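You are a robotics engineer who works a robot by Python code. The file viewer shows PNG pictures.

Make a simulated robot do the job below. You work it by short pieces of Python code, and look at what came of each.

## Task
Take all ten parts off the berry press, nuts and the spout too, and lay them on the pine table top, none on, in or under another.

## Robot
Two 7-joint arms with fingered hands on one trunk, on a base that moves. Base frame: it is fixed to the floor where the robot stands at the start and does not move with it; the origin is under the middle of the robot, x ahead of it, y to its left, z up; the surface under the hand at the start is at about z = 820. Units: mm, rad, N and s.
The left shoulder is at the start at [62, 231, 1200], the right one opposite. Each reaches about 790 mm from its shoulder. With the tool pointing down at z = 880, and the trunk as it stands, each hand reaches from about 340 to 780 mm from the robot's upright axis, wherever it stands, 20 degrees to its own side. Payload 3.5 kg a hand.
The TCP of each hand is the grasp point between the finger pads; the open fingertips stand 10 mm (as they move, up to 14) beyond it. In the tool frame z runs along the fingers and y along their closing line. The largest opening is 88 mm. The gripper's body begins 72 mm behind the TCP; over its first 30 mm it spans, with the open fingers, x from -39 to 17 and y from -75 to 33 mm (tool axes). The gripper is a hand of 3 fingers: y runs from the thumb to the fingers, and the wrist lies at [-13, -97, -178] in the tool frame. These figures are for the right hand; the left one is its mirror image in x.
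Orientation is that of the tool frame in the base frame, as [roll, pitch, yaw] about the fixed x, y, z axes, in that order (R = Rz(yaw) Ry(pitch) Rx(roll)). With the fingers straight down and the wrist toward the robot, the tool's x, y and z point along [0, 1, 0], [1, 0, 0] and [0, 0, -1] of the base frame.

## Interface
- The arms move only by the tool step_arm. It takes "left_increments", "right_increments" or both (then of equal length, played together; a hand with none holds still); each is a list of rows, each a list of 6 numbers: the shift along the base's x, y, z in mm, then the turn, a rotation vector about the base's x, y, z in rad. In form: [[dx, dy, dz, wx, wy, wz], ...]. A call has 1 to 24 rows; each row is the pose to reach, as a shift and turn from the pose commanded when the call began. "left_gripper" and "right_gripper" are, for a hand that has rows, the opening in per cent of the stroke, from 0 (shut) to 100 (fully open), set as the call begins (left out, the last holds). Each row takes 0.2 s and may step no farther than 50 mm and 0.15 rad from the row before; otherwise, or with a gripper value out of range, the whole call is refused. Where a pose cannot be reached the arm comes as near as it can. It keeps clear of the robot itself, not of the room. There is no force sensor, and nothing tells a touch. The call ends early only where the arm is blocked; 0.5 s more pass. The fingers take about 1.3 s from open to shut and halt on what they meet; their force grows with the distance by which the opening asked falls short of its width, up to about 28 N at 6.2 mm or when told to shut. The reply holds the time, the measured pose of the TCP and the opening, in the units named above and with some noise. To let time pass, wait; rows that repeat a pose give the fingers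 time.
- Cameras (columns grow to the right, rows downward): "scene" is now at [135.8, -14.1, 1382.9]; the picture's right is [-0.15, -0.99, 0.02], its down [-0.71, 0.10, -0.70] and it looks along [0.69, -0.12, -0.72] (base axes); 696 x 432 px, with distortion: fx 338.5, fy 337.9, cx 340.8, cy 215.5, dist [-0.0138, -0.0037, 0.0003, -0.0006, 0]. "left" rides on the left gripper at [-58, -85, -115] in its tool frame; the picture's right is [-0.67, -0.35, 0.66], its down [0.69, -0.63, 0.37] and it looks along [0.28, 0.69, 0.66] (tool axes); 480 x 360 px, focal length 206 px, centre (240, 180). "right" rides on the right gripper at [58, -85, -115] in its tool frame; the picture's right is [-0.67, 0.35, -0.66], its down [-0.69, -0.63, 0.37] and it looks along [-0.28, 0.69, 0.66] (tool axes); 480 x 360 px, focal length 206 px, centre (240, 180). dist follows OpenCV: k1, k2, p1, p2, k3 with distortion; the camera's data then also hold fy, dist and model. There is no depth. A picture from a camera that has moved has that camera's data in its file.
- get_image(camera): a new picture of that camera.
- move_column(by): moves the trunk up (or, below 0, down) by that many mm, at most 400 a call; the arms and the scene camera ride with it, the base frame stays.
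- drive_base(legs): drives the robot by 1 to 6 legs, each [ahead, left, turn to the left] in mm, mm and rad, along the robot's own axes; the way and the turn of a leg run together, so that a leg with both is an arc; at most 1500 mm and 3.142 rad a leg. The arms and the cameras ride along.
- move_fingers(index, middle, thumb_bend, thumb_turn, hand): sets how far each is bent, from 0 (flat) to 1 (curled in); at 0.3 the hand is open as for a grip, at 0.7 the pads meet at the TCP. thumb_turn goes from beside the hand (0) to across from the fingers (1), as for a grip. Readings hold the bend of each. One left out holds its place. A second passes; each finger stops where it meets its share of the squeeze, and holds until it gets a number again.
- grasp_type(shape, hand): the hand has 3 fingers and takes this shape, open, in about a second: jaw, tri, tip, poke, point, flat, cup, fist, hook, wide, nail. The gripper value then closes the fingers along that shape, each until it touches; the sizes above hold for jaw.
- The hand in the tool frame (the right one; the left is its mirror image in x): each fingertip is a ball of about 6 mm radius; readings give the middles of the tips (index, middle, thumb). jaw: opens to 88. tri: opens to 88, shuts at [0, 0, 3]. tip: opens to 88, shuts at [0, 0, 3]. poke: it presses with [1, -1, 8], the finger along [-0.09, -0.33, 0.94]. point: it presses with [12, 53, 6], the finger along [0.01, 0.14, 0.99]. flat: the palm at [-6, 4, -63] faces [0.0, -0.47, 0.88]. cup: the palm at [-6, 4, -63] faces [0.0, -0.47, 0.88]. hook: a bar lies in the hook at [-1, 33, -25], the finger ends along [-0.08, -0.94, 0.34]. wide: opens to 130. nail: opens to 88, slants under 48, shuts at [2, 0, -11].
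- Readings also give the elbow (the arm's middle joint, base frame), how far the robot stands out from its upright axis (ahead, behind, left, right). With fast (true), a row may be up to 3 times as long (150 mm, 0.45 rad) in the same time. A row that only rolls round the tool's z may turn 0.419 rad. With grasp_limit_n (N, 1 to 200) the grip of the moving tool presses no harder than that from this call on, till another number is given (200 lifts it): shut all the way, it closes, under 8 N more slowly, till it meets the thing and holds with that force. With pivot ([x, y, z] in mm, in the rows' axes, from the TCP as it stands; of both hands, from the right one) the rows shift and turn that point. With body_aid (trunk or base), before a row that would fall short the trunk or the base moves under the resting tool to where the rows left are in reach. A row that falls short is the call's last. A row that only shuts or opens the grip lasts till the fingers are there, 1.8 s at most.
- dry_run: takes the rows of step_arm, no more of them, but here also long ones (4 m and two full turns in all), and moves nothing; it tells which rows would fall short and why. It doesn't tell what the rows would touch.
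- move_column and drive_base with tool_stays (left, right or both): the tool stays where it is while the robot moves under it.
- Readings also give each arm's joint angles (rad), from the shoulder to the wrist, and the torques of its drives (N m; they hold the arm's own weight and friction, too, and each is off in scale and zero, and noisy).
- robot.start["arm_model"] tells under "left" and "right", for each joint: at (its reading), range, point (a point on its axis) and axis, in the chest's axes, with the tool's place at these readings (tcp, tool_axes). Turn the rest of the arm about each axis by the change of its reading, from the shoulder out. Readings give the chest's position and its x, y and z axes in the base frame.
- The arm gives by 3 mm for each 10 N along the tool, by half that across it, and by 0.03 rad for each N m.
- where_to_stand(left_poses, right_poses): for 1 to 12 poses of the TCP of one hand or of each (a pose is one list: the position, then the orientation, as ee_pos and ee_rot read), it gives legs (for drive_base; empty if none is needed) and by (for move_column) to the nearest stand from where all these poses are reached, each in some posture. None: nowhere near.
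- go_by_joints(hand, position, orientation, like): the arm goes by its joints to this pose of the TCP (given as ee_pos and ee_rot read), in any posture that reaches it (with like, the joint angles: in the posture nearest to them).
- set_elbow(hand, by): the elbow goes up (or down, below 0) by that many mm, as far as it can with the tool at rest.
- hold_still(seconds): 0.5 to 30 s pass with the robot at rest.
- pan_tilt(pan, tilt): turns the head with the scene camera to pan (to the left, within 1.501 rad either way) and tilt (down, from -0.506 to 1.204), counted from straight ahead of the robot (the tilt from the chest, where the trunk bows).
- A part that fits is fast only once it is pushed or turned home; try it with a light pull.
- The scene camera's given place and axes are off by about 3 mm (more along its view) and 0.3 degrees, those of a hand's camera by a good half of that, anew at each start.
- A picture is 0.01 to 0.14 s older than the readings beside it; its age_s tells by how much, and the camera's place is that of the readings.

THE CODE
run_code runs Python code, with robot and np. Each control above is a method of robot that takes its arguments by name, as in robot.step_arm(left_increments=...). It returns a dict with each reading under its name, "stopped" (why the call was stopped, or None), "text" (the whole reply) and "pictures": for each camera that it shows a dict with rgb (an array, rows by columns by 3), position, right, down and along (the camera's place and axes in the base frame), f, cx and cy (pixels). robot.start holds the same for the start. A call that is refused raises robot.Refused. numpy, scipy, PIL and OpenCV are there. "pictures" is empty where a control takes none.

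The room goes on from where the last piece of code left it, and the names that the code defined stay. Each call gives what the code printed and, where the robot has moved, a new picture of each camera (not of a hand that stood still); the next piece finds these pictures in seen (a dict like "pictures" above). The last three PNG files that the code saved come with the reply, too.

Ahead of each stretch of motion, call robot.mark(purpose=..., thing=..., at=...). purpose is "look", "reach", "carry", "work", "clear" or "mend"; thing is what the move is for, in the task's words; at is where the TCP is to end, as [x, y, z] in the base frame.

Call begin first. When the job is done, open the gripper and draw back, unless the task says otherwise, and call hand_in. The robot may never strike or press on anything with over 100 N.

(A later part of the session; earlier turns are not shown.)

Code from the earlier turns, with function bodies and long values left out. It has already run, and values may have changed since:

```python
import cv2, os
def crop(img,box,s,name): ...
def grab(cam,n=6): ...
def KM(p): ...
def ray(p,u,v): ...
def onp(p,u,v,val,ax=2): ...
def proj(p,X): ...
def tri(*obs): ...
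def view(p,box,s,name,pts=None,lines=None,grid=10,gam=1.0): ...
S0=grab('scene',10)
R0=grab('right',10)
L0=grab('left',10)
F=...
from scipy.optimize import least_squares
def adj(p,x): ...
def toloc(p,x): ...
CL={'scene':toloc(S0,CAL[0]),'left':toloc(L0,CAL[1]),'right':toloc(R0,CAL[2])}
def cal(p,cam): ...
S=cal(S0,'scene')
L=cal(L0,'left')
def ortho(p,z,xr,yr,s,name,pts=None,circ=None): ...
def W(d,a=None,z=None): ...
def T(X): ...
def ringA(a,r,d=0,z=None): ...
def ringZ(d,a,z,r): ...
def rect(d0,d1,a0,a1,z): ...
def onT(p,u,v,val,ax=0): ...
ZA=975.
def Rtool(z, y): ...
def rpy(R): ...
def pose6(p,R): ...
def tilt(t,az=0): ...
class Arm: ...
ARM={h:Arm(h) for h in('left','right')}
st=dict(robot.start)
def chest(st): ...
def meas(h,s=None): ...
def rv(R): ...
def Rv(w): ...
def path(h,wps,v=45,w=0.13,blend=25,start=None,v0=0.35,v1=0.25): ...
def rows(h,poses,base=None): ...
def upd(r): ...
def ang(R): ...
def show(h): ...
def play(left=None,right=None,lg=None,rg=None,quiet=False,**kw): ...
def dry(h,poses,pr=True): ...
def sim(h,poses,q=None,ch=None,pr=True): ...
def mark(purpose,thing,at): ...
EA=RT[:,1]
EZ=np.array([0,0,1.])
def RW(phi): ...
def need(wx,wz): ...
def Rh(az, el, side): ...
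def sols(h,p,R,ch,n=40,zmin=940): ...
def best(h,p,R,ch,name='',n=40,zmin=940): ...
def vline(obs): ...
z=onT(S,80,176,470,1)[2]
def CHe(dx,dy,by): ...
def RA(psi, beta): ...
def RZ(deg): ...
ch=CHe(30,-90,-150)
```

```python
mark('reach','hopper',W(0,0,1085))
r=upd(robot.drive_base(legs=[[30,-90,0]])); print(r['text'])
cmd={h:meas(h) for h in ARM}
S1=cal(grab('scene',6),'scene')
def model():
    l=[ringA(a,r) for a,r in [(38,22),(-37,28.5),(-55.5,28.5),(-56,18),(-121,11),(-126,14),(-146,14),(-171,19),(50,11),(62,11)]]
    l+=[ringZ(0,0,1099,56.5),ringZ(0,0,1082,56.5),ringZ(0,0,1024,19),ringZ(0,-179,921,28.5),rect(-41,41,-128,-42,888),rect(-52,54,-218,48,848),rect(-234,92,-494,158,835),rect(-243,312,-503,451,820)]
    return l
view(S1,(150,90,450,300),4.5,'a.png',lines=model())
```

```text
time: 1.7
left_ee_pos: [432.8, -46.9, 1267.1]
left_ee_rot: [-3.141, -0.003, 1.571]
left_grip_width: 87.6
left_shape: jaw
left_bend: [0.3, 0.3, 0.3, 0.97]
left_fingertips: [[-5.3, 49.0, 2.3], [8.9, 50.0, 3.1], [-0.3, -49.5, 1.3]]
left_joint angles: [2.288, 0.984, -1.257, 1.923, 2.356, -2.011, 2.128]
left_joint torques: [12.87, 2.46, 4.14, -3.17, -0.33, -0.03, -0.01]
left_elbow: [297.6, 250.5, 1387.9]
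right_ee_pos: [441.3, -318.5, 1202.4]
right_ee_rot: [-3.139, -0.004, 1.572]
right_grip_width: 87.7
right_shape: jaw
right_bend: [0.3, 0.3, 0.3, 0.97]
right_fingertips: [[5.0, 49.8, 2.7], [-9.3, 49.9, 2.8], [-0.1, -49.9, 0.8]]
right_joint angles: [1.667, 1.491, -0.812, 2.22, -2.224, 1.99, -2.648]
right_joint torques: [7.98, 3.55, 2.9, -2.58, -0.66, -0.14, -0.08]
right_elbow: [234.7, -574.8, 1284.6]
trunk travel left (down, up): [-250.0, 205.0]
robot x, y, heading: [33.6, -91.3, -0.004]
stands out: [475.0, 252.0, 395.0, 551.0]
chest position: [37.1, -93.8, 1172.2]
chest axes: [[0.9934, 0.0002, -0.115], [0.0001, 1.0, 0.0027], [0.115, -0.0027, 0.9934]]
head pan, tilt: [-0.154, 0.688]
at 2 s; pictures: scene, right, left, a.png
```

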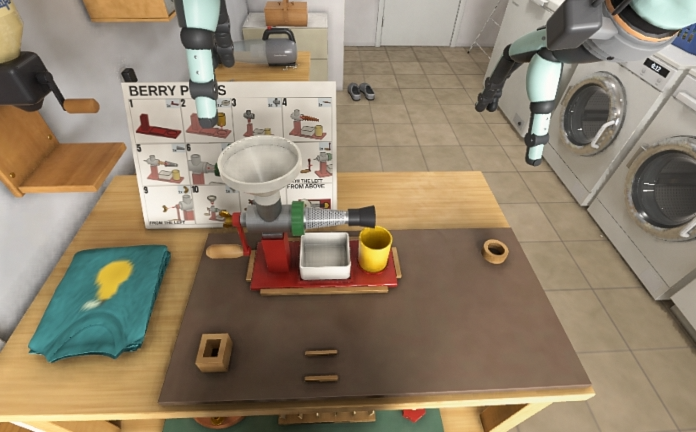

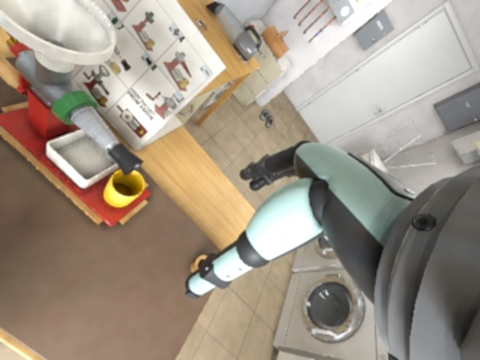

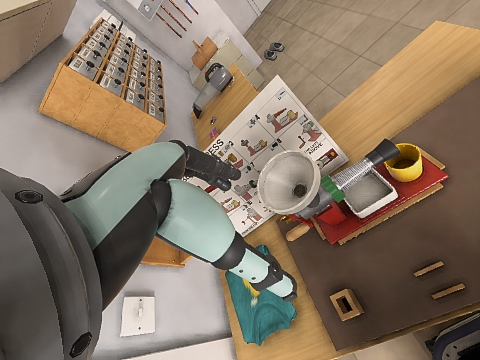

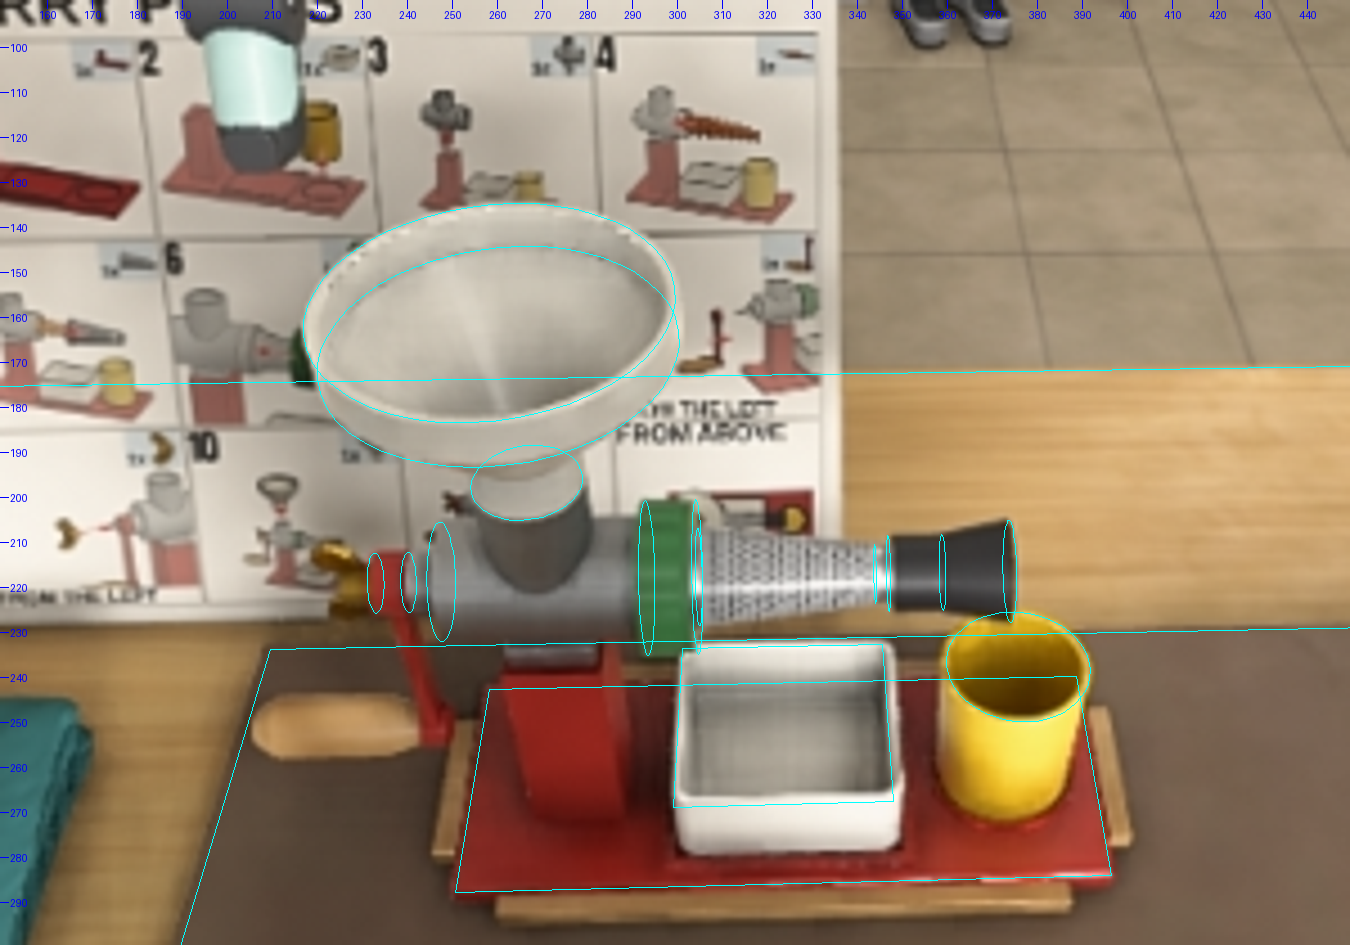

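```python
L1=cal(grab('left',6),'left');R1=cal(grab('right',6),'right')
def links(h,q,ch):
    c,Rc=ch;t,R,Ps,As=ARM[h].fk(q);t=c+Rc@t;R=Rc@R;Ps=c+Ps@Rc.T;sx=1 if h=='right' else -1
    return dict(tcp=T(t),el=T(Ps[3]),wr=T(Ps[5]),cam=T(t+R@[58*sx,-85,-115]))
ch0=chest(st);ch=CHe(30,-92,-150)
qw=np.array([1.25,1.41,-1.15,1.98,-2.19,-0.32,-0.9])
readyL=(W(-30,150,1050),RW(-60))
o=sim('left',path('left',[readyL],start=(W(0,76,ZA),RW(-90))),q=qw,ch=ch)
print('at present height'); b=best('left',*readyL,ch0,'ready',n=60)
o2=sim('left',[readyL],q=o[-1][0],ch=ch0); qL=o2[-1][0]
q0=np.array(st['left_joint angles'])
for s in np.linspace(0,1,11): print({k:v.round() for k,v in links('left',q0+(qL-q0)*s,ch0).items()})
print('stroke');o=sim('left',[(W(0,76,ZA),RW(f)) for f in range(-90,71,10)],q=qw,ch=ch)
```

```text
[ -3.7  85.1 984.3] [1.36, 1.48, -1.27, 2.0, -2.2, -0.35, -0.78] 0.0 0.0 [-323.9  426.7 1056.3]
[ -9.8 100.2 999.5] [1.57, 1.57, -1.48, 2.02, -2.29, -0.38, -0.52] 0.0 0.0 [-336.4  427.6 1091.6]
[ -16.9  117.7 1017.3] [1.87, 1.64, -1.76, 2.02, -2.46, -0.43, -0.15] 0.0 0.0 [-352.7  425.7 1124.7]
[ -23.   132.7 1032.5] [2.13, 1.68, -2.0, 2.01, -2.64, -0.5, 0.18] 0.0 0.0 [-366.8  423.6 1145.1]
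[ -27.4  143.5 1043.4] [2.28, 1.7, -2.13, 1.98, -2.76, -0.56, 0.41] 0.0 0.0 [-376.6  422.6 1154.8]
[ -30.  150. 1050.] [2.38, 1.71, -2.21, 1.97, -2.82, -0.61, 0.54] 0.0 0.0 [-382.   421.8 1160.1]
at present height
ready 1 0.67 [0.56, 1.02, -0.31, 1.71, -1.38, 0.97, -2.33] [-395.  397. 1039.]
ready -1 0.45 [0.62, 1.14, -0.46, 1.71, 2.42, -0.83, 1.19] [-395.  411. 1070.]
[ -30.  150. 1050.] [1.46, 1.42, -1.72, 1.73, -2.62, -0.61, 0.11] 0.1 0.0 [-359.3  413.6 1222.1]
{'tcp': array([-137.,   -5., 1267.]), 'el': array([-300.,  271., 1391.]), 'wr': array([-235.,   -4., 1445.]), 'cam': array([-215.,  -72., 1382.])}
{'tcp': array([ -47.,   37., 1286.]), 'el': array([-294.,  289., 1372.]), 'wr': array([-197.,   23., 1422.]), 'cam': array([-157.,  -40., 1362.])}
{'tcp': array([  20.,   89., 1317.]), 'el': array([-292.,  306., 1352.]), 'wr': array([-164.,   52., 1394.]), 'cam': array([-106.,    2., 1337.])}
{'tcp': array([  60.,  137., 1353.]), 'el': array([-292.,  322., 1333.]), 'wr': array([-136.,   83., 1362.]), 'cam': array([ -62.,   51., 1311.])}
{'tcp': array([  73.,  169., 1386.]), 'el': array([-295.,  338., 1313.]), 'wr': array([-113.,  116., 1327.]), 'cam': array([ -27.,  107., 1287.])}
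{'tcp': array([  68.,  178., 1403.]), 'el': array([-300.,  353., 1295.]), 'wr': array([ -97.,  150., 1289.]), 'cam': array([  -5.,  162., 1268.])}
{'tcp': array([  53.,  165., 1394.]), 'el': array([-308.,  367., 1277.]), 'wr': array([ -87.,  185., 1249.]), 'cam': array([   4.,  211., 1255.])}
{'tcp': array([  35.,  140., 1350.]), 'el': array([-318.,  381., 1261.]), 'wr': array([ -85.,  221., 1208.]), 'cam': array([  -0.,  246., 1244.])}
{'tcp': array([  16.,  120., 1272.]), 'el': array([-330.,  393., 1246.]), 'wr': array([ -89.,  257., 1166.]), 'cam': array([ -16.,  264., 1227.])}
{'tcp': array([  -4.,  119., 1166.]), 'el': array([-344.,  404., 1233.]), 'wr': array([-101.,  293., 1126.]), 'cam': array([ -41.,  266., 1195.])}
{'tcp': array([ -30.,  150., 1050.]), 'el': array([-359.,  414., 1222.]), 'wr': array([-120.,  328., 1087.]), 'cam': array([ -75.,  265., 1143.])}
stroke
[  0.  76. 975.] [1.26, 1.41, -1.18, 1.98, -2.17, -0.34, -0.91] 0.0 0.0 [-316.9  424.  1034.5]
[  0.  76. 975.] [1.46, 1.46, -1.38, 2.0, -2.21, -0.3, -0.69] 0.0 0.0 [-314.2  421.6 1066.1]
[  0.  76. 975.] [1.74, 1.48, -1.67, 2.0, -2.29, -0.31, -0.41] 0.0 0.0 [-309.5  413.8 1101.8]
[  0.  76. 975.] [2.02, 1.46, -1.98, 1.98, -2.37, -0.35, -0.09] 0.0 0.0 [-303.3  400.7 1137.4]
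[  0.  76. 975.] [2.24, 1.4, -2.22, 1.95, -2.44, -0.44, 0.22] 0.0 0.0 [-296.5  384.  1168.3]
[  0.  76. 975.] [2.38, 1.32, -2.39, 1.9, -2.49, -0.55, 0.51] 0.0 0.0 [-288.9  365.5 1192.9]
[  0.  76. 975.] [2.44, 1.26, -2.45, 1.84, -2.56, -0.67, 0.82] 0.0 0.0 [-282.   351.9 1205.7]
[  0.  76. 975.] [2.45, 1.22, -2.46, 1.78, -2.62, -0.81, 1.11] 0.0 0.0 [-274.7  342.7 1209.9]
[  0.  76. 975.] [2.43, 1.19, -2.44, 1.7, -2.65, -0.96, 1.37] 0.0 0.0 [-266.   335.3 1209.5]
[  0.  76. 975.] [2.4, 1.15, -2.41, 1.62, -2.65, -1.13, 1.61] 0.0 0.0 [-256.   329.4 1204.8]
[  0.  76. 975.] [2.35, 1.12, -2.35, 1.54, -2.63, -1.3, 1.84] 0.0 0.0 [-245.2  324.8 1196.2]
[  0.  76. 975.] [2.28, 1.09, -2.29, 1.45, -2.59, -1.47, 2.07] 0.0 0.0 [-233.8  320.4 1184.9]
[  0.  76. 975.] [2.22, 1.06, -2.24, 1.36, -2.52, -1.65, 2.29] 0.0 0.0 [-222.1  314.9 1172.3]
[  0.  76. 975.] [2.17, 1.01, -2.21, 1.27, -2.41, -1.83, 2.5] 0.0 0.0 [-210.5  307.6 1159.8]
[  0.  76. 975.] [2.12, 0.97, -2.18, 1.18, -2.28, -2.01, 2.73] 0.0 0.0 [-199.6  300.  1146.2]
[  0.  76. 975.] [2.07, 0.92, -2.17, 1.1, -2.12, -2.18, 2.97] 0.0 0.0 [-189.8  291.8 1132.7]
[  0.  76. 975.] [2.24, 0.69, -2.56, 1.05, -1.42, -2.54, 2.99] 67.2 0.27 [-172.4  224.4 1163.9]
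at 2 s; pictures: none, as the robot has not moved
```

```python
def gbj(h,p,R,like):
    r=upd(robot.go_by_joints(hand=h,position=[float(x) for x in p],orientation=[float(x) for x in rpy(R)],like=[float(x) for x in like])); cmd[h]=(np.array(p),R); print(r['stopped']); show(h); return r
mark('reach','wing nut',readyL[0])
gbj('left',*readyL,[1.4,1.42,-1.62,1.73,-2.5,-0.58,0.0])
mark('reach','hopper',W(0,0,1084))
r=upd(robot.grasp_type(shape='wide',hand='right')); print(r['right_fingertips'],r['right_grip_width'],r['right_bend'])
RH=RA(0,0)
w=path('right',[(W(-20,-30,1175),RH),(W(0,0,1135),RH)],blend=60)
dry('right',w)
play(right=w)
```

```text
None
left T [ -29.5  149.2 1049.3] err [ 0.5 -0.8 -0.7] rot err [-0.1 -0.1 -0. ] grip 88.0 q [1.48, 1.43, -1.74, 1.75, -2.59, -0.6, 0.08] elbow [-361.   416.6 1224.6] t 7.2
[[5.2, 69.1, -10.7], [-9.1, 70.1, -10.5], [-0.1, -70.3, -11.8]] 128.2 [0.15, 0.16, 0.0, 1.0]
9 every row is in reach
right T [  -3.     1.3 1138.7] err [-3.   1.3  3.7] rot err [-0.2 -0.  -0. ] grip 130.0 q [1.97, 0.54, -1.31, 1.48, -2.49, 1.9, -2.28] elbow [-153.9 -292.2 1296.5] t 11.1
at 11 s; pictures: scene, right, left
```

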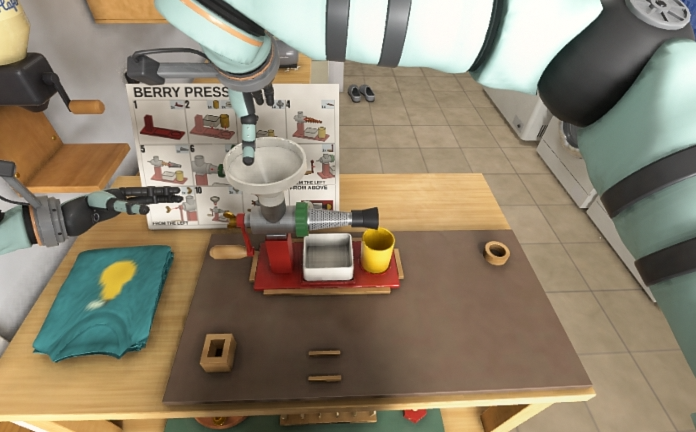

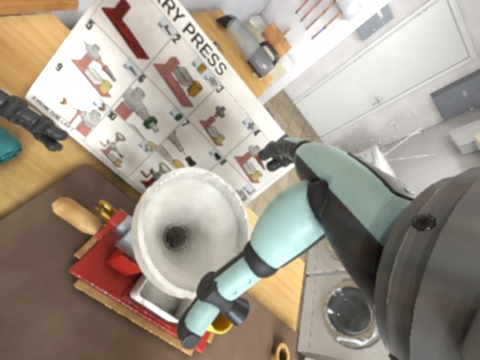

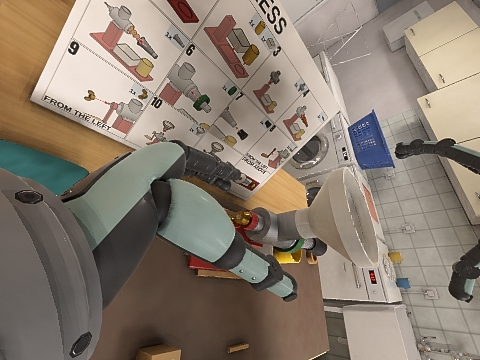

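```python
def look(cam,n=5):
    ps=[upd(robot.get_image(camera=cam))['pictures'][cam] for i in range(n)]
    p=dict(ps[-1]); p['rgb']=np.mean([q['rgb'].astype(float) for q in ps],0).round().astype(np.uint8)
    for k in ['position','right','down','along']: p[k]=np.mean([q[k] for q in ps],0)
    q=cal(p,cam); q['raw']=p; q['cam']=cam; q['st']=dict(st); return q
def tips(h,s=None):
    s=s or st; p,R=meas(h,s); return [p+R@np.array(x) for x in s[h+'_fingertips']]
S2=look('scene');L2=look('left');R2=look('right');show('right');show('left');print(st['chest position'],st['chest axes'])
p,R=meas('right')
view(S2,(100,0,420,300),4,'a.png',lines=model(),pts=tips('right')+tips('left')+[p+R@[58,-85,-115],p+R@[-13,-97,-178]])
view(R2,(40,140,300,360),5,'b.png',lines=model(),pts=tips('right')+tips('left'))
view(L2,(180,140,420,320),5.5,'c.png',lines=model(),pts=tips('right')+tips('left'))
```

```text
right T [  -3.     1.3 1138.7] err [-3.   1.3  3.7] rot err [-0.2 -0.  -0. ] grip 130.0 q [1.97, 0.54, -1.31, 1.48, -2.49, 1.9, -2.28] elbow [-153.9 -292.2 1296.5] t 11.1
left T [ -30.9  151.  1049.3] err [-0.9  1.  -0.7] rot err [-0.1 -0.1 -0. ] grip 88.0 q [1.47, 1.42, -1.74, 1.75, -2.59, -0.6, 0.07] elbow [-360.1  412.7 1230.3] t 11.1
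[37.3, -90.5, 1176.5] [[0.9937, -0.0001, -0.1123], [-0.0001, 1.0, -0.0014], [0.1123, 0.0014, 0.9937]]
at 11 s; pictures: a.png, b.png, c.png
```

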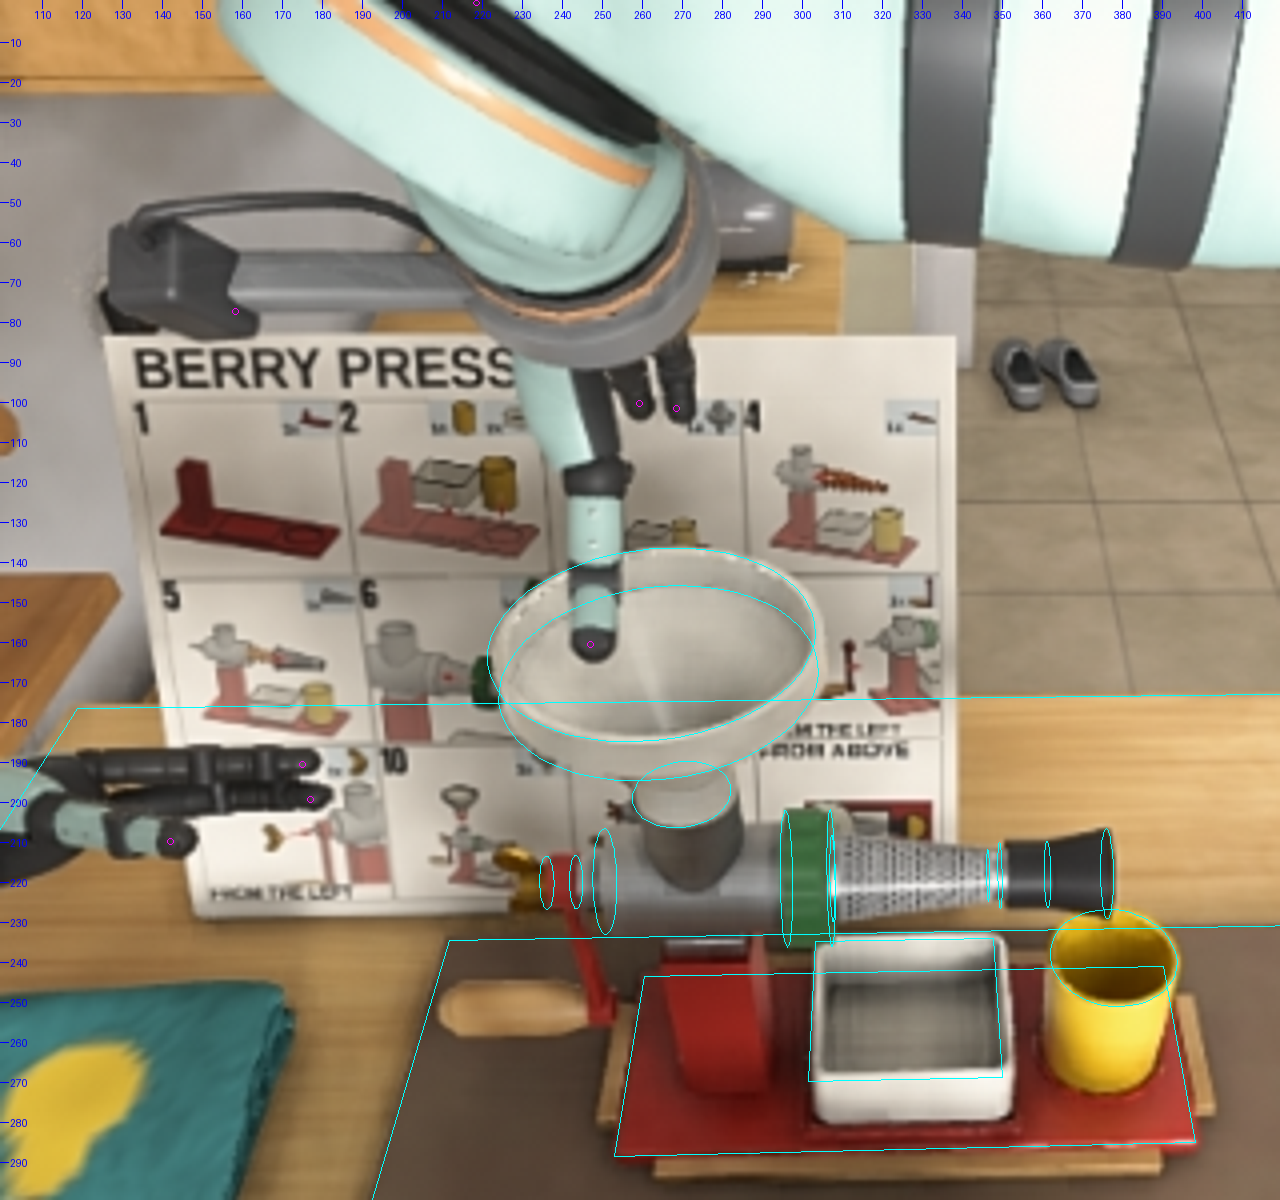

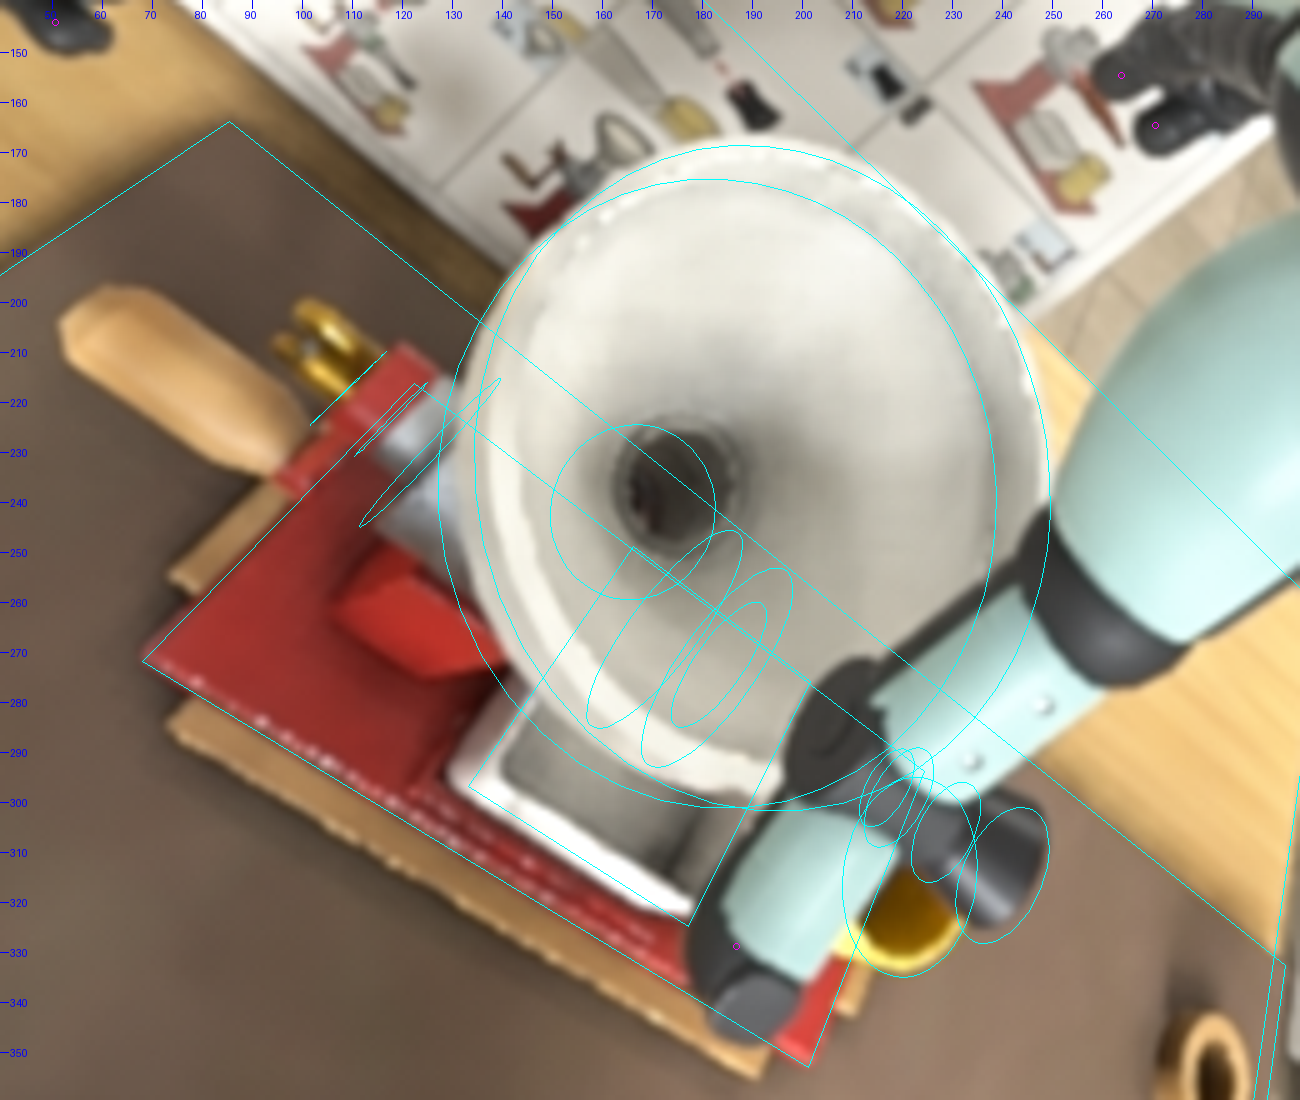

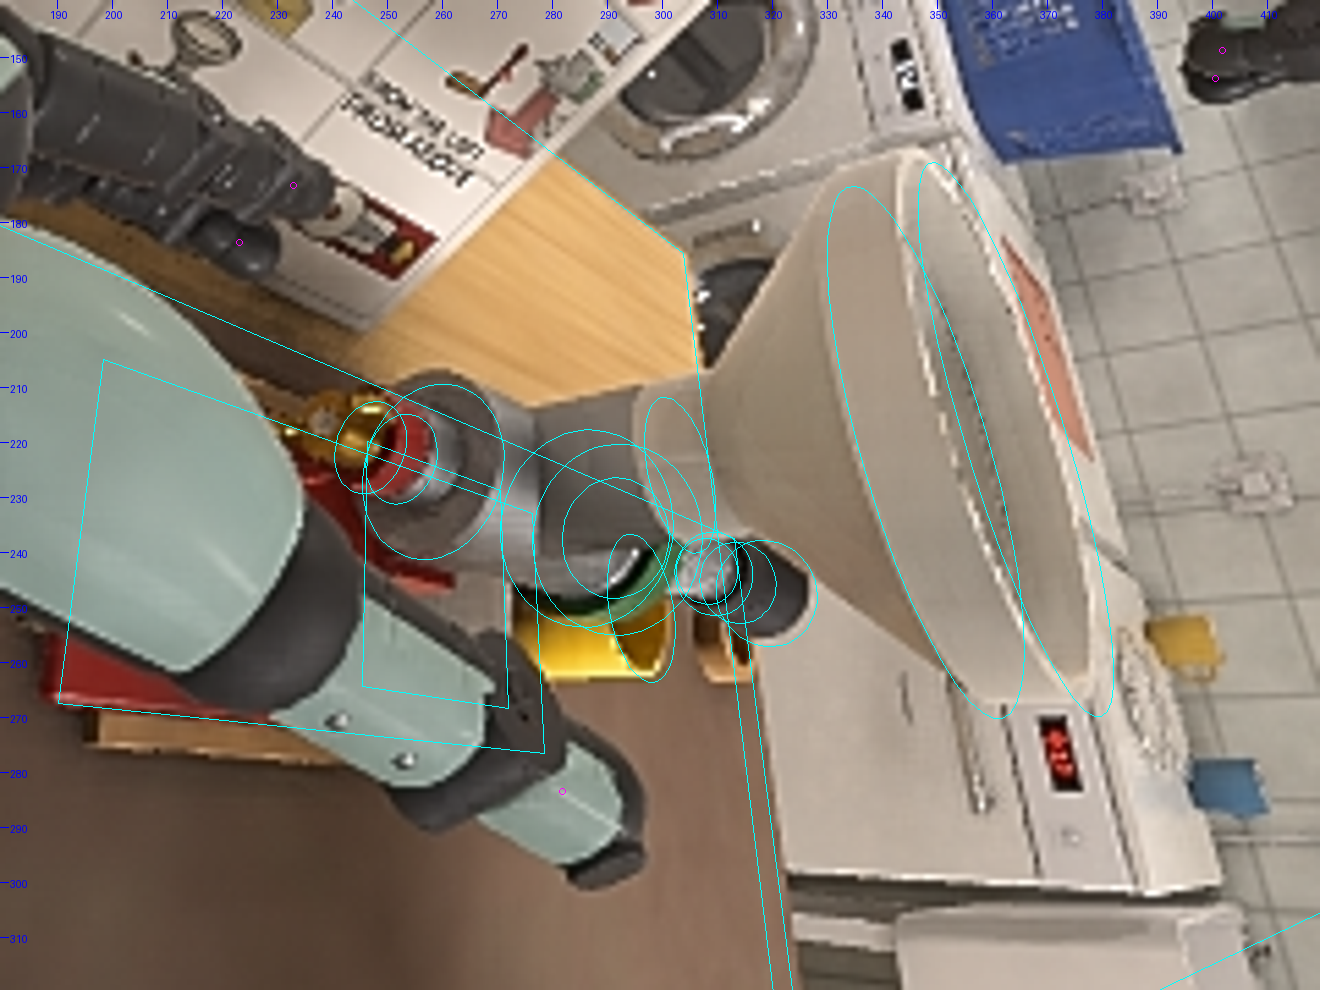

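```python
cmd['right']=meas('right')
def uncal(q,cam):
    _,_,R=KM(q);x=CL[cam];p=adj(q,-np.r_[R.T@x[:3],R.T@x[3:]]);p['cx']=q['cx']+.5;p['cy']=q['cy']+.5;return p
VIEWS=[('scene',S0),('left',L0),('right',R0),('scene',uncal(S1,'scene')),('left',uncal(L1,'left')),('right',uncal(R1,'right')),('scene',S2['raw']),('left',L2['raw']),('right',R2['raw'])]
sift=cv2.SIFT_create(contrastThreshold=0.02,enable_precise_upscale=True)
FE={};MT={}
def feats(i):
    if i not in FE:
        cam,p=VIEWS[i];g=cv2.cvtColor(p['rgb'],cv2.COLOR_RGB2GRAY);g=cv2.resize(g,None,fx=2,fy=2,interpolation=cv2.INTER_CUBIC)
        k,d=sift.detectAndCompute(g,None);uv=(np.array([x.pt for x in k])+.5)/2-.5;sz=np.array([x.size for x in k])/2
        K,ds,_=KM(p);xy=cv2.undistortPoints((uv+.5)[:,None],K,ds)[:,0]
        d=np.sqrt(d/(d.sum(1,keepdims=True)+1e-9));ok=sz<7
        FE[i]=(np.c_[xy,np.ones(len(xy))][ok],d[ok].astype(np.float32))
    return FE[i]
def campose(i,x):
    cam,p=VIEWS[i];j=['scene','left','right'].index(cam);_,_,R=KM(p);y=x[6*j:6*j+6]
    return p['position']+R.T@y[:3],R.T@Rv(y[3:])
def epi(i,j,a,b,x):
    o1,M1=campose(i,x);o2,M2=campose(j,x);r1=a@M1.T;r2=b@M2.T;r1/=np.linalg.norm(r1,axis=1)[:,None];r2/=np.linalg.norm(r2,axis=1)[:,None]
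    t=o2-o1;tn=t/np.linalg.norm(t);e=np.einsum('ij,ij->i',np.cross(tn,r1),r2)
    den=np.sqrt((np.cross(tn,r1)**2).sum(1)/VIEWS[j][1]['f']**2+(np.cross(tn,r2)**2).sum(1)/VIEWS[i][1]['f']**2)
    c=(r1*r2).sum(1);s1=(r1@t-c*(r2@t))/(1-c*c+1e-12);return e/den,s1
def recal():
    x0=np.r_[CL['scene'],CL['left'],CL['right']];bf=cv2.BFMatcher()
    for i in range(len(VIEWS)):
        for j in range(i+1,len(VIEWS)):
            if (i,j) in MT or np.linalg.norm(VIEWS[i][1]['position']-VIEWS[j][1]['position'])<30: continue
            (a,da),(b,db)=feats(i),feats(j);m=[u for u,v in bf.knnMatch(da,db,k=2) if u.distance<.8*v.distance]
            if not m: continue
            A=a[[u.queryIdx for u in m]];B=b[[u.trainIdx for u in m]];e,s=epi(i,j,A,B,x0);ok=(np.abs(e)<3.5)&(s>150)
            MT[i,j]=(A[ok],B[ok])
    n=len(VIEWS)
    def res(x):
        r=[epi(i,j,A,B,x)[0]/0.6 for (i,j),(A,B) in MT.items() if len(A)>=4]
        r=np.concatenate(r);r=np.sign(r)*np.sqrt(np.log1p(r*r))*0.7
        return np.r_[r,x/np.concatenate([[3*s]*3+[.0052*s]*3 for s in(1,.6,.6)])]
    s=least_squares(res,x0,x_scale=np.tile([1,1,1,.002,.002,.002],3))
    e0=np.concatenate([epi(i,j,A,B,x0)[0] for (i,j),(A,B) in MT.items() if len(A)>=4]);e1=np.concatenate([epi(i,j,A,B,s.x)[0] for (i,j),(A,B) in MT.items() if len(A)>=4])
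    print(len(e0),np.median(abs(e0)).round(2),np.median(abs(e1)).round(2));k=np.tile([1,1,1,57.3,57.3,57.3],3)
    print((x0*k).round(2).tolist());print((s.x*k).round(2).tolist());print((np.sqrt(np.diag(np.linalg.inv(s.jac.T@s.jac)))*k).round(2).tolist())
    return s.x
xn=recal();print({k:len(v[0]) for k,v in MT.items()})
```

```text
5638 0.27 0.18
[-2.7, 0.18, 1.45, 0.11, -0.27, -0.04, 0.78, 0.96, 0.58, -0.09, -0.03, 0.08, 1.91, 0.2, -0.76, -0.08, 0.09, -0.03]
[-7.45, -1.38, 2.61, 0.02, 0.06, -0.31, 1.07, 0.25, 0.13, -0.15, -0.05, 0.03, -0.15, -1.1, -1.37, -0.03, 0.24, -0.25]
[0.7, 0.94, 1.14, 0.05, 0.06, 0.04, 0.61, 0.93, 0.98, 0.06, 0.06, 0.05, 0.69, 0.62, 1.03, 0.06, 0.06, 0.04]
{(0, 1): 220, (0, 2): 116, (0, 3): 768, (0, 4): 149, (0, 5): 53, (0, 6): 431, (0, 7): 87, (0, 8): 202, (1, 2): 73, (1, 3): 185, (1, 4): 858, (1, 5): 44, (1, 6): 152, (1, 7): 59, (1, 8): 125, (2, 3): 81, (2, 4): 60, (2, 5): 275, (2, 6): 69, (2, 7): 29, (2, 8): 183, (3, 4): 185, (3, 5): 92, (3, 7): 92, (3, 8): 179, (4, 5): 58, (4, 6): 147, (4, 7): 66, (4, 8): 70, (5, 6): 52, (5, 7): 17, (5, 8): 115, (6, 7): 79, (6, 8): 191, (7, 8): 76}
at 11 s; pictures: none, as the robot has not moved
```

```python
TIPO=[(0,tips('right',robot.start)[0],0,479.6),(0,tips('right',robot.start)[1],0,491.5),(0,tips('right',robot.start)[2],0,533.3),(0,tips('left',robot.start)[1],0,226.7),(0,tips('left',robot.start)[2],0,206.0),
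(6,tips('right',S2['st'])[0],0,259.3),(6,tips('right',S2['st'])[1],0,269.0),(6,tips('right',S2['st'])[2],0,247.7),(6,tips('left',S2['st'])[0],1,189.8),(6,tips('left',S2['st'])[1],1,198.8),(6,tips('left',S2['st'])[2],1,209.2),
(6,tips('left',S2['st'])[0],0,175.0),(6,tips('left',S2['st'])[1],0,177.8),(6,tips('left',S2['st'])[2],0,142.7)]
def calx(p,cam,x):
    j=['scene','left','right'].index(cam);_,_,R=KM(p);y=x[6*j:6*j+6];q=adj(p,np.r_[R.T@y[:3],R.T@y[3:]]);q['cx']=p['cx']-.5;q['cy']=p['cy']-.5;return q
def recal2(w=0.3):
    recal_x=np.r_[CL['scene'],CL['left'],CL['right']]
    def res(x):
        r=[]
        for (i,j),(A,B) in MT.items():
            if len(A)>=4:
                e=epi(i,j,A,B,x)[0]/0.5; r.append(np.sign(e)*np.sqrt(np.log1p(e*e))*min(1,np.sqrt(12/len(A))))
        t=[(proj(calx(VIEWS[i][1],'scene',x),X)[0][k]-u)/0.5 for i,X,k,u in TIPO]
        return np.r_[np.concatenate(r),t,x/np.concatenate([[3*s]*3+[.0052*s]*3 for s in(1,.6,.6)])]
    s=least_squares(res,recal_x,x_scale=np.tile([1,1,1,.002,.002,.002],3));k=np.tile([1,1,1,57.3,57.3,57.3],3)
    print((s.x*k).round(2).tolist());print((s.fun[-18-len(TIPO):-18]*.5).round(1));return s.x
xn=recal2()
CL={c:xn[6*j:6*j+6] for j,c in enumerate(['scene','left','right'])}
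V=[cal(p,c) for c,p in VIEWS]
for k in ['pTL','pTR','pBL','pBR','bFL','bFR','matFL','matBL','tabFL','sheetBL']:
    X,e=tri(*[(c,*o) for c,o in zip(V[:3],F[k]) if o]);print(k,T(X),e)
X,e=tri((V[0],301.3,268),(V[1],353.5,209.5),(V[2],59,146.5),(V[6],253.2,288.5),(V[8],67.5,270.5));print(T(X),e)
view(V[8],(40,140,300,360),5,'b.png',lines=model(),pts=tips('right')+tips('left'))
view(V[7],(180,140,420,320),5.5,'c.png',lines=model(),pts=tips('right')+tips('left'))
view(V[6],(190,120,410,300),6,'a.png',lines=model())
```

```text
[-8.29, -0.65, -1.37, 0.14, 0.29, -0.61, 0.72, 1.13, -1.3, -0.01, 0.01, -0.13, 0.74, -0.73, -3.87, -0.08, 0.38, -0.37]
[  0.5   0.3  -0.5 -12.4   5.5   2.2   1.5   2.   -0.1  -0.4  -0.5   0.6
  -0.3   0.6]
pTL [-19.7  17.2 945.1] [0.5 0.6 0.8]
pTR [-20.4 -19.4 945.4] [0.9 1.7 2.4]
pBL [-20.1  17.1 852.7] [0.6 0.7 0.5]
pBR [-18.6 -19.9 851.3] [0.5 1.5 1. ]
bFL [-53.2  46.1 852.1] [0.8 1.2 0.7]
bFR [ -53.  -218.7  854.2] [0.6 1.1 0.9]
matFL [-234.6  156.   832.8] [0.3 0.3]
matBL [ 95.2 159.1 833.1] [0.5 0.5]
tabFL [-244.5  451.8  813.1] [1.5 1.5]
sheetBL [113.8 297.7 832.9] [1.  1.5 0.9]
[-51.9  47.2 848.6] [0.9 1.8 1.  1.  2. ]
at 11 s; pictures: b.png, c.png, a.png
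```

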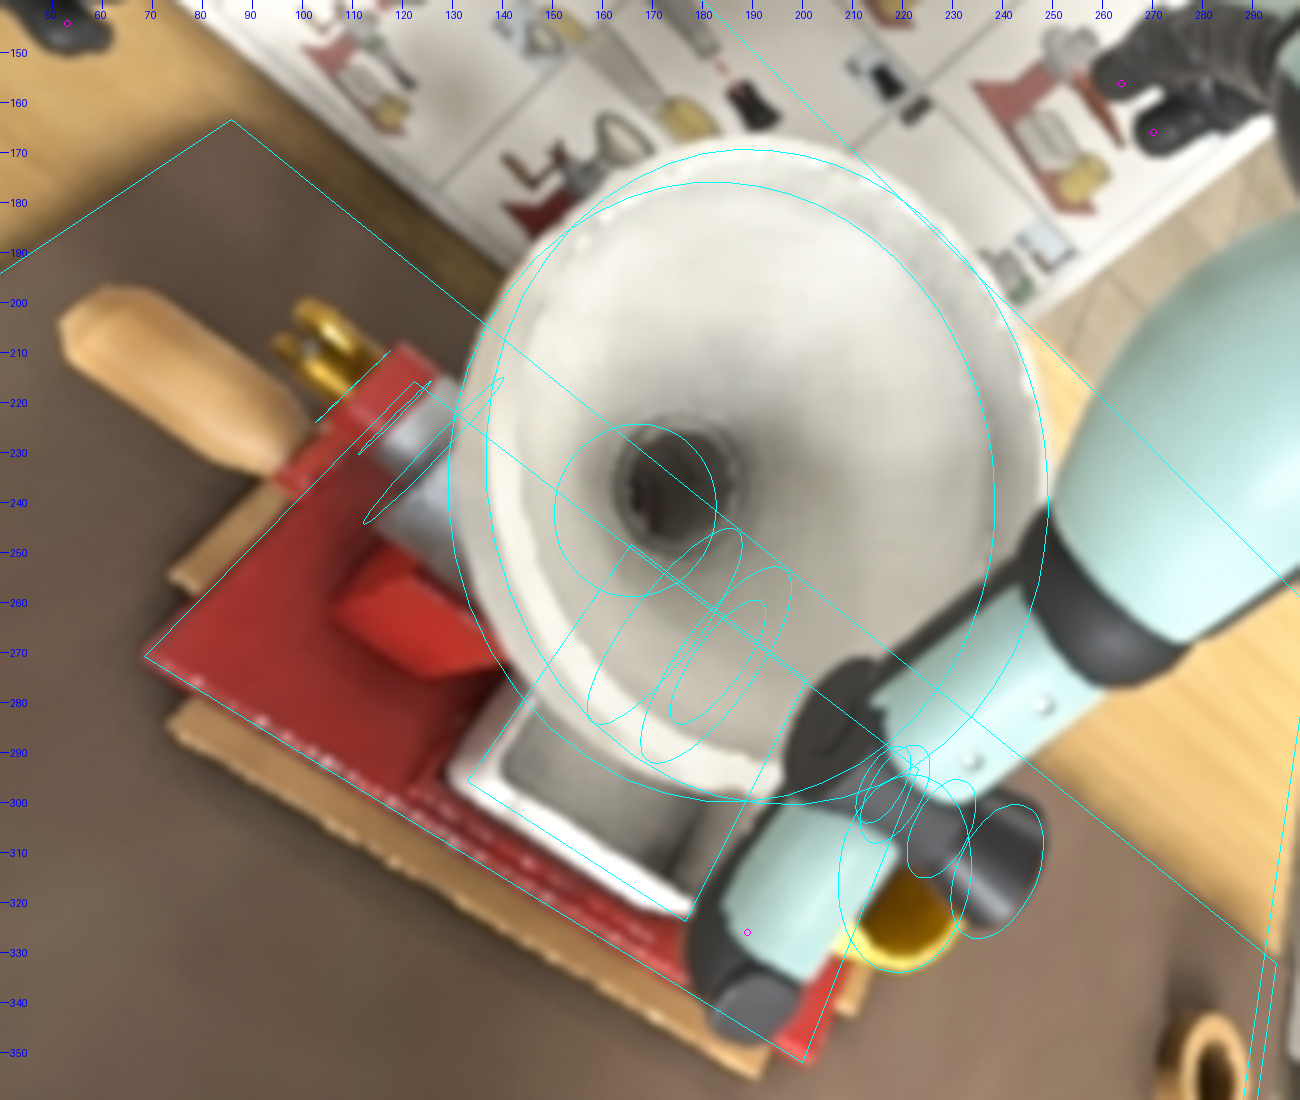

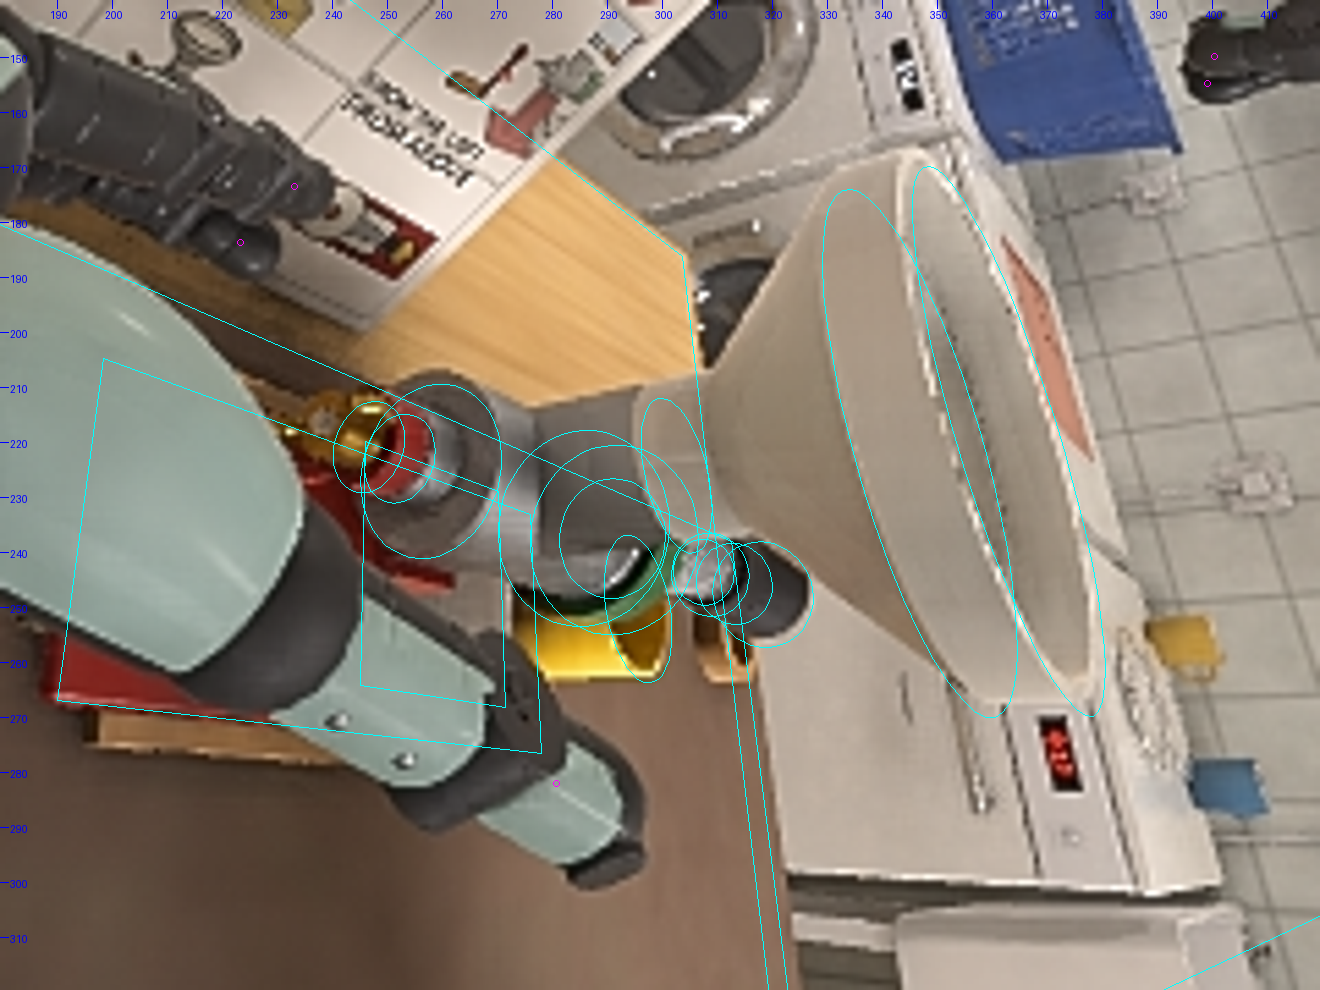

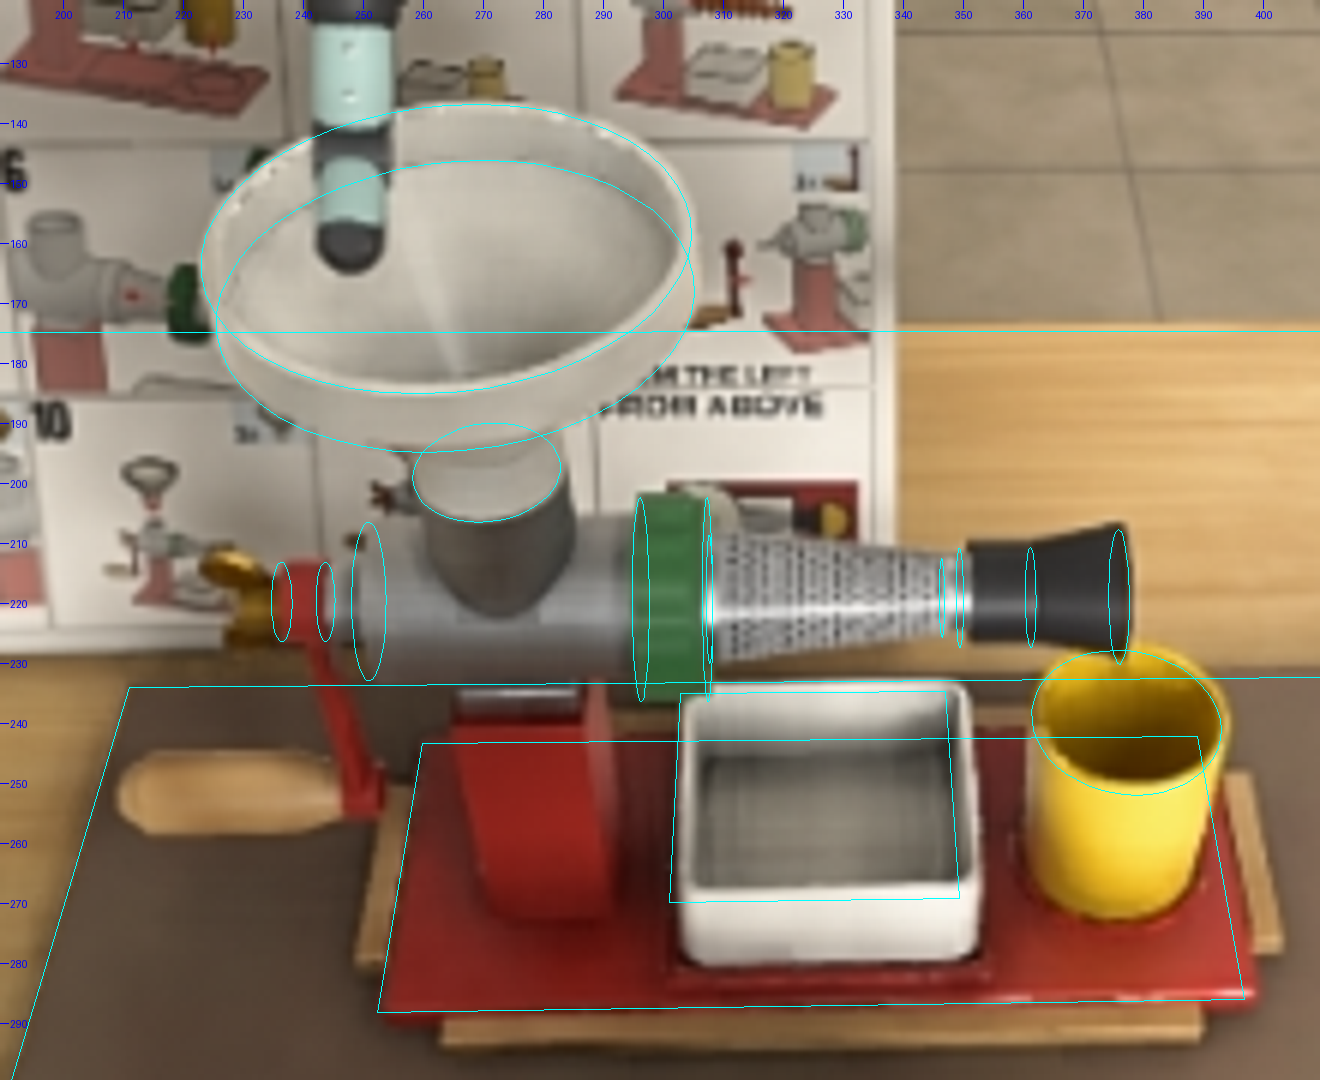

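```python
TIPO[3]=(0,tips('left',robot.start)[0],0,226.7)
xn=recal2()
CL={c:xn[6*j:6*j+6] for j,c in enumerate(['scene','left','right'])}
V=[cal(p,c) for c,p in VIEWS]
for k in ['pTL','pTR','pBL','pBR','bFL','bFR','matFL','matBL','tabFL','sheetBL']:
    X,e=tri(*[(c,*o) for c,o in zip(V[:3],F[k]) if o]);print(k,T(X),e)
th=np.linspace(0,2*np.pi,49)
def curve_res(p,pts,curve):
    c=proj(p,curve);a=c[:-1];b=c[1:];out=[]
    for q in np.array(pts,float):
        t=np.clip(((q-a)*(b-a)).sum(1)/(((b-a)**2).sum(1)+1e-9),0,1);out.append(np.linalg.norm(a+t[:,None]*(b-a)-q,axis=1).min())
    return out
obs=[(6,[(222.7,163),(232,146.5),(268,136.2),(292,141),(306,158),(296,174.5),(260,184.8),(232,179.5)]),(7,[(345,166.5),(342.7,175),(346,198),(356,230),(368,258),(375,266),(378,255),(375,228),(364,195),(353,173)]),(8,[(188,166.3),(160,177),(143,199),(136.7,230),(143,260),(162,287),(188,299),(248,228),(240,200),(215,173)])]
s=least_squares(lambda x:np.concatenate([curve_res(V[i],P,ringZ(*x)) for i,P in obs]),[2,-1,1097,56]);print('rim',s.x,np.abs(s.fun).mean())
obs=[(7,[(246,228),(249,215),(259,206.5),(268,210),(258,238.5),(250,237)]),(8,[(113,243),(138,216)]),(6,[(247.7,219),(249,208)]),(0,[(303,190),(303.5,211)])]
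s=least_squares(lambda x:np.concatenate([curve_res(V[i],P,ringA(x[0],22,x[1],x[2])) for i,P in obs]),[38,2,974]);print('barrel end',s.x,np.abs(s.fun).mean())
X,e=tri((V[7],238,216.3),(V[8],101.5,209),(V[6],228,219.5),(V[0],281.7,201.5));print('stud',T(X),e)
X,e=tri((V[6],376.6,218),(V[0],421.5,199),(V[1],424.5,98),(V[2],183.5,193),(V[7],318.7,247),(V[8],240,313));print('spout end',T(X),e)
view(V[7],(225,200,275,245),22,'c.png',grid=5);view(V[8],(85,190,135,240),20,'b.png',grid=5)
```

```text
[-4.15, -0.43, 1.38, 0.08, -0.14, -0.29, 1.26, 0.14, -0.42, -0.16, -0.07, -0.02, 1.12, 0.42, -1.87, 0.07, 0.12, -0.21]
[ 0.3  0.3 -0.2  0.   0.1  0.9  0.3  0.2  0.3 -0.   0.1  0.2 -0.7 -0.4]
pTL [-19.6  17.8 944.4] [0.2 0.6 0.8]
pTR [-20.1 -18.7 944.2] [0.8 1.9 2.3]
pBL [-20.2  18.2 852.3] [0.7 0.8 0.6]
pBR [-18.5 -18.7 850.5] [0.6 1.6 1. ]
bFL [-53.4  47.1 852.1] [0.8 1.2 0.8]
bFR [ -52.2 -217.5  851.3] [0.6 1.4 0.9]
matFL [-234.6  156.3  834.8] [0.3 0.3]
matBL [ 93.7 159.8 834.7] [0.6 0.6]
tabFL [-244.7  450.7  817.4] [1. 1.]
sheetBL [111.9 297.6 835.6] [0.7 1.4 0.8]
rim [   2.7   -0.3 1097.5   57.8] 0.6963924968933514
barrel end [ 38.6   2.7 976.5] 0.4652226646890634
stud [  2.5  76.1 972.8] [0.6 1.  0.8 0.5]
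spout end [   0.9 -170.5  975.9] [1.2 0.3 1.5 1.1 0.4 0.6]
at 11 s; pictures: c.png, b.png
```

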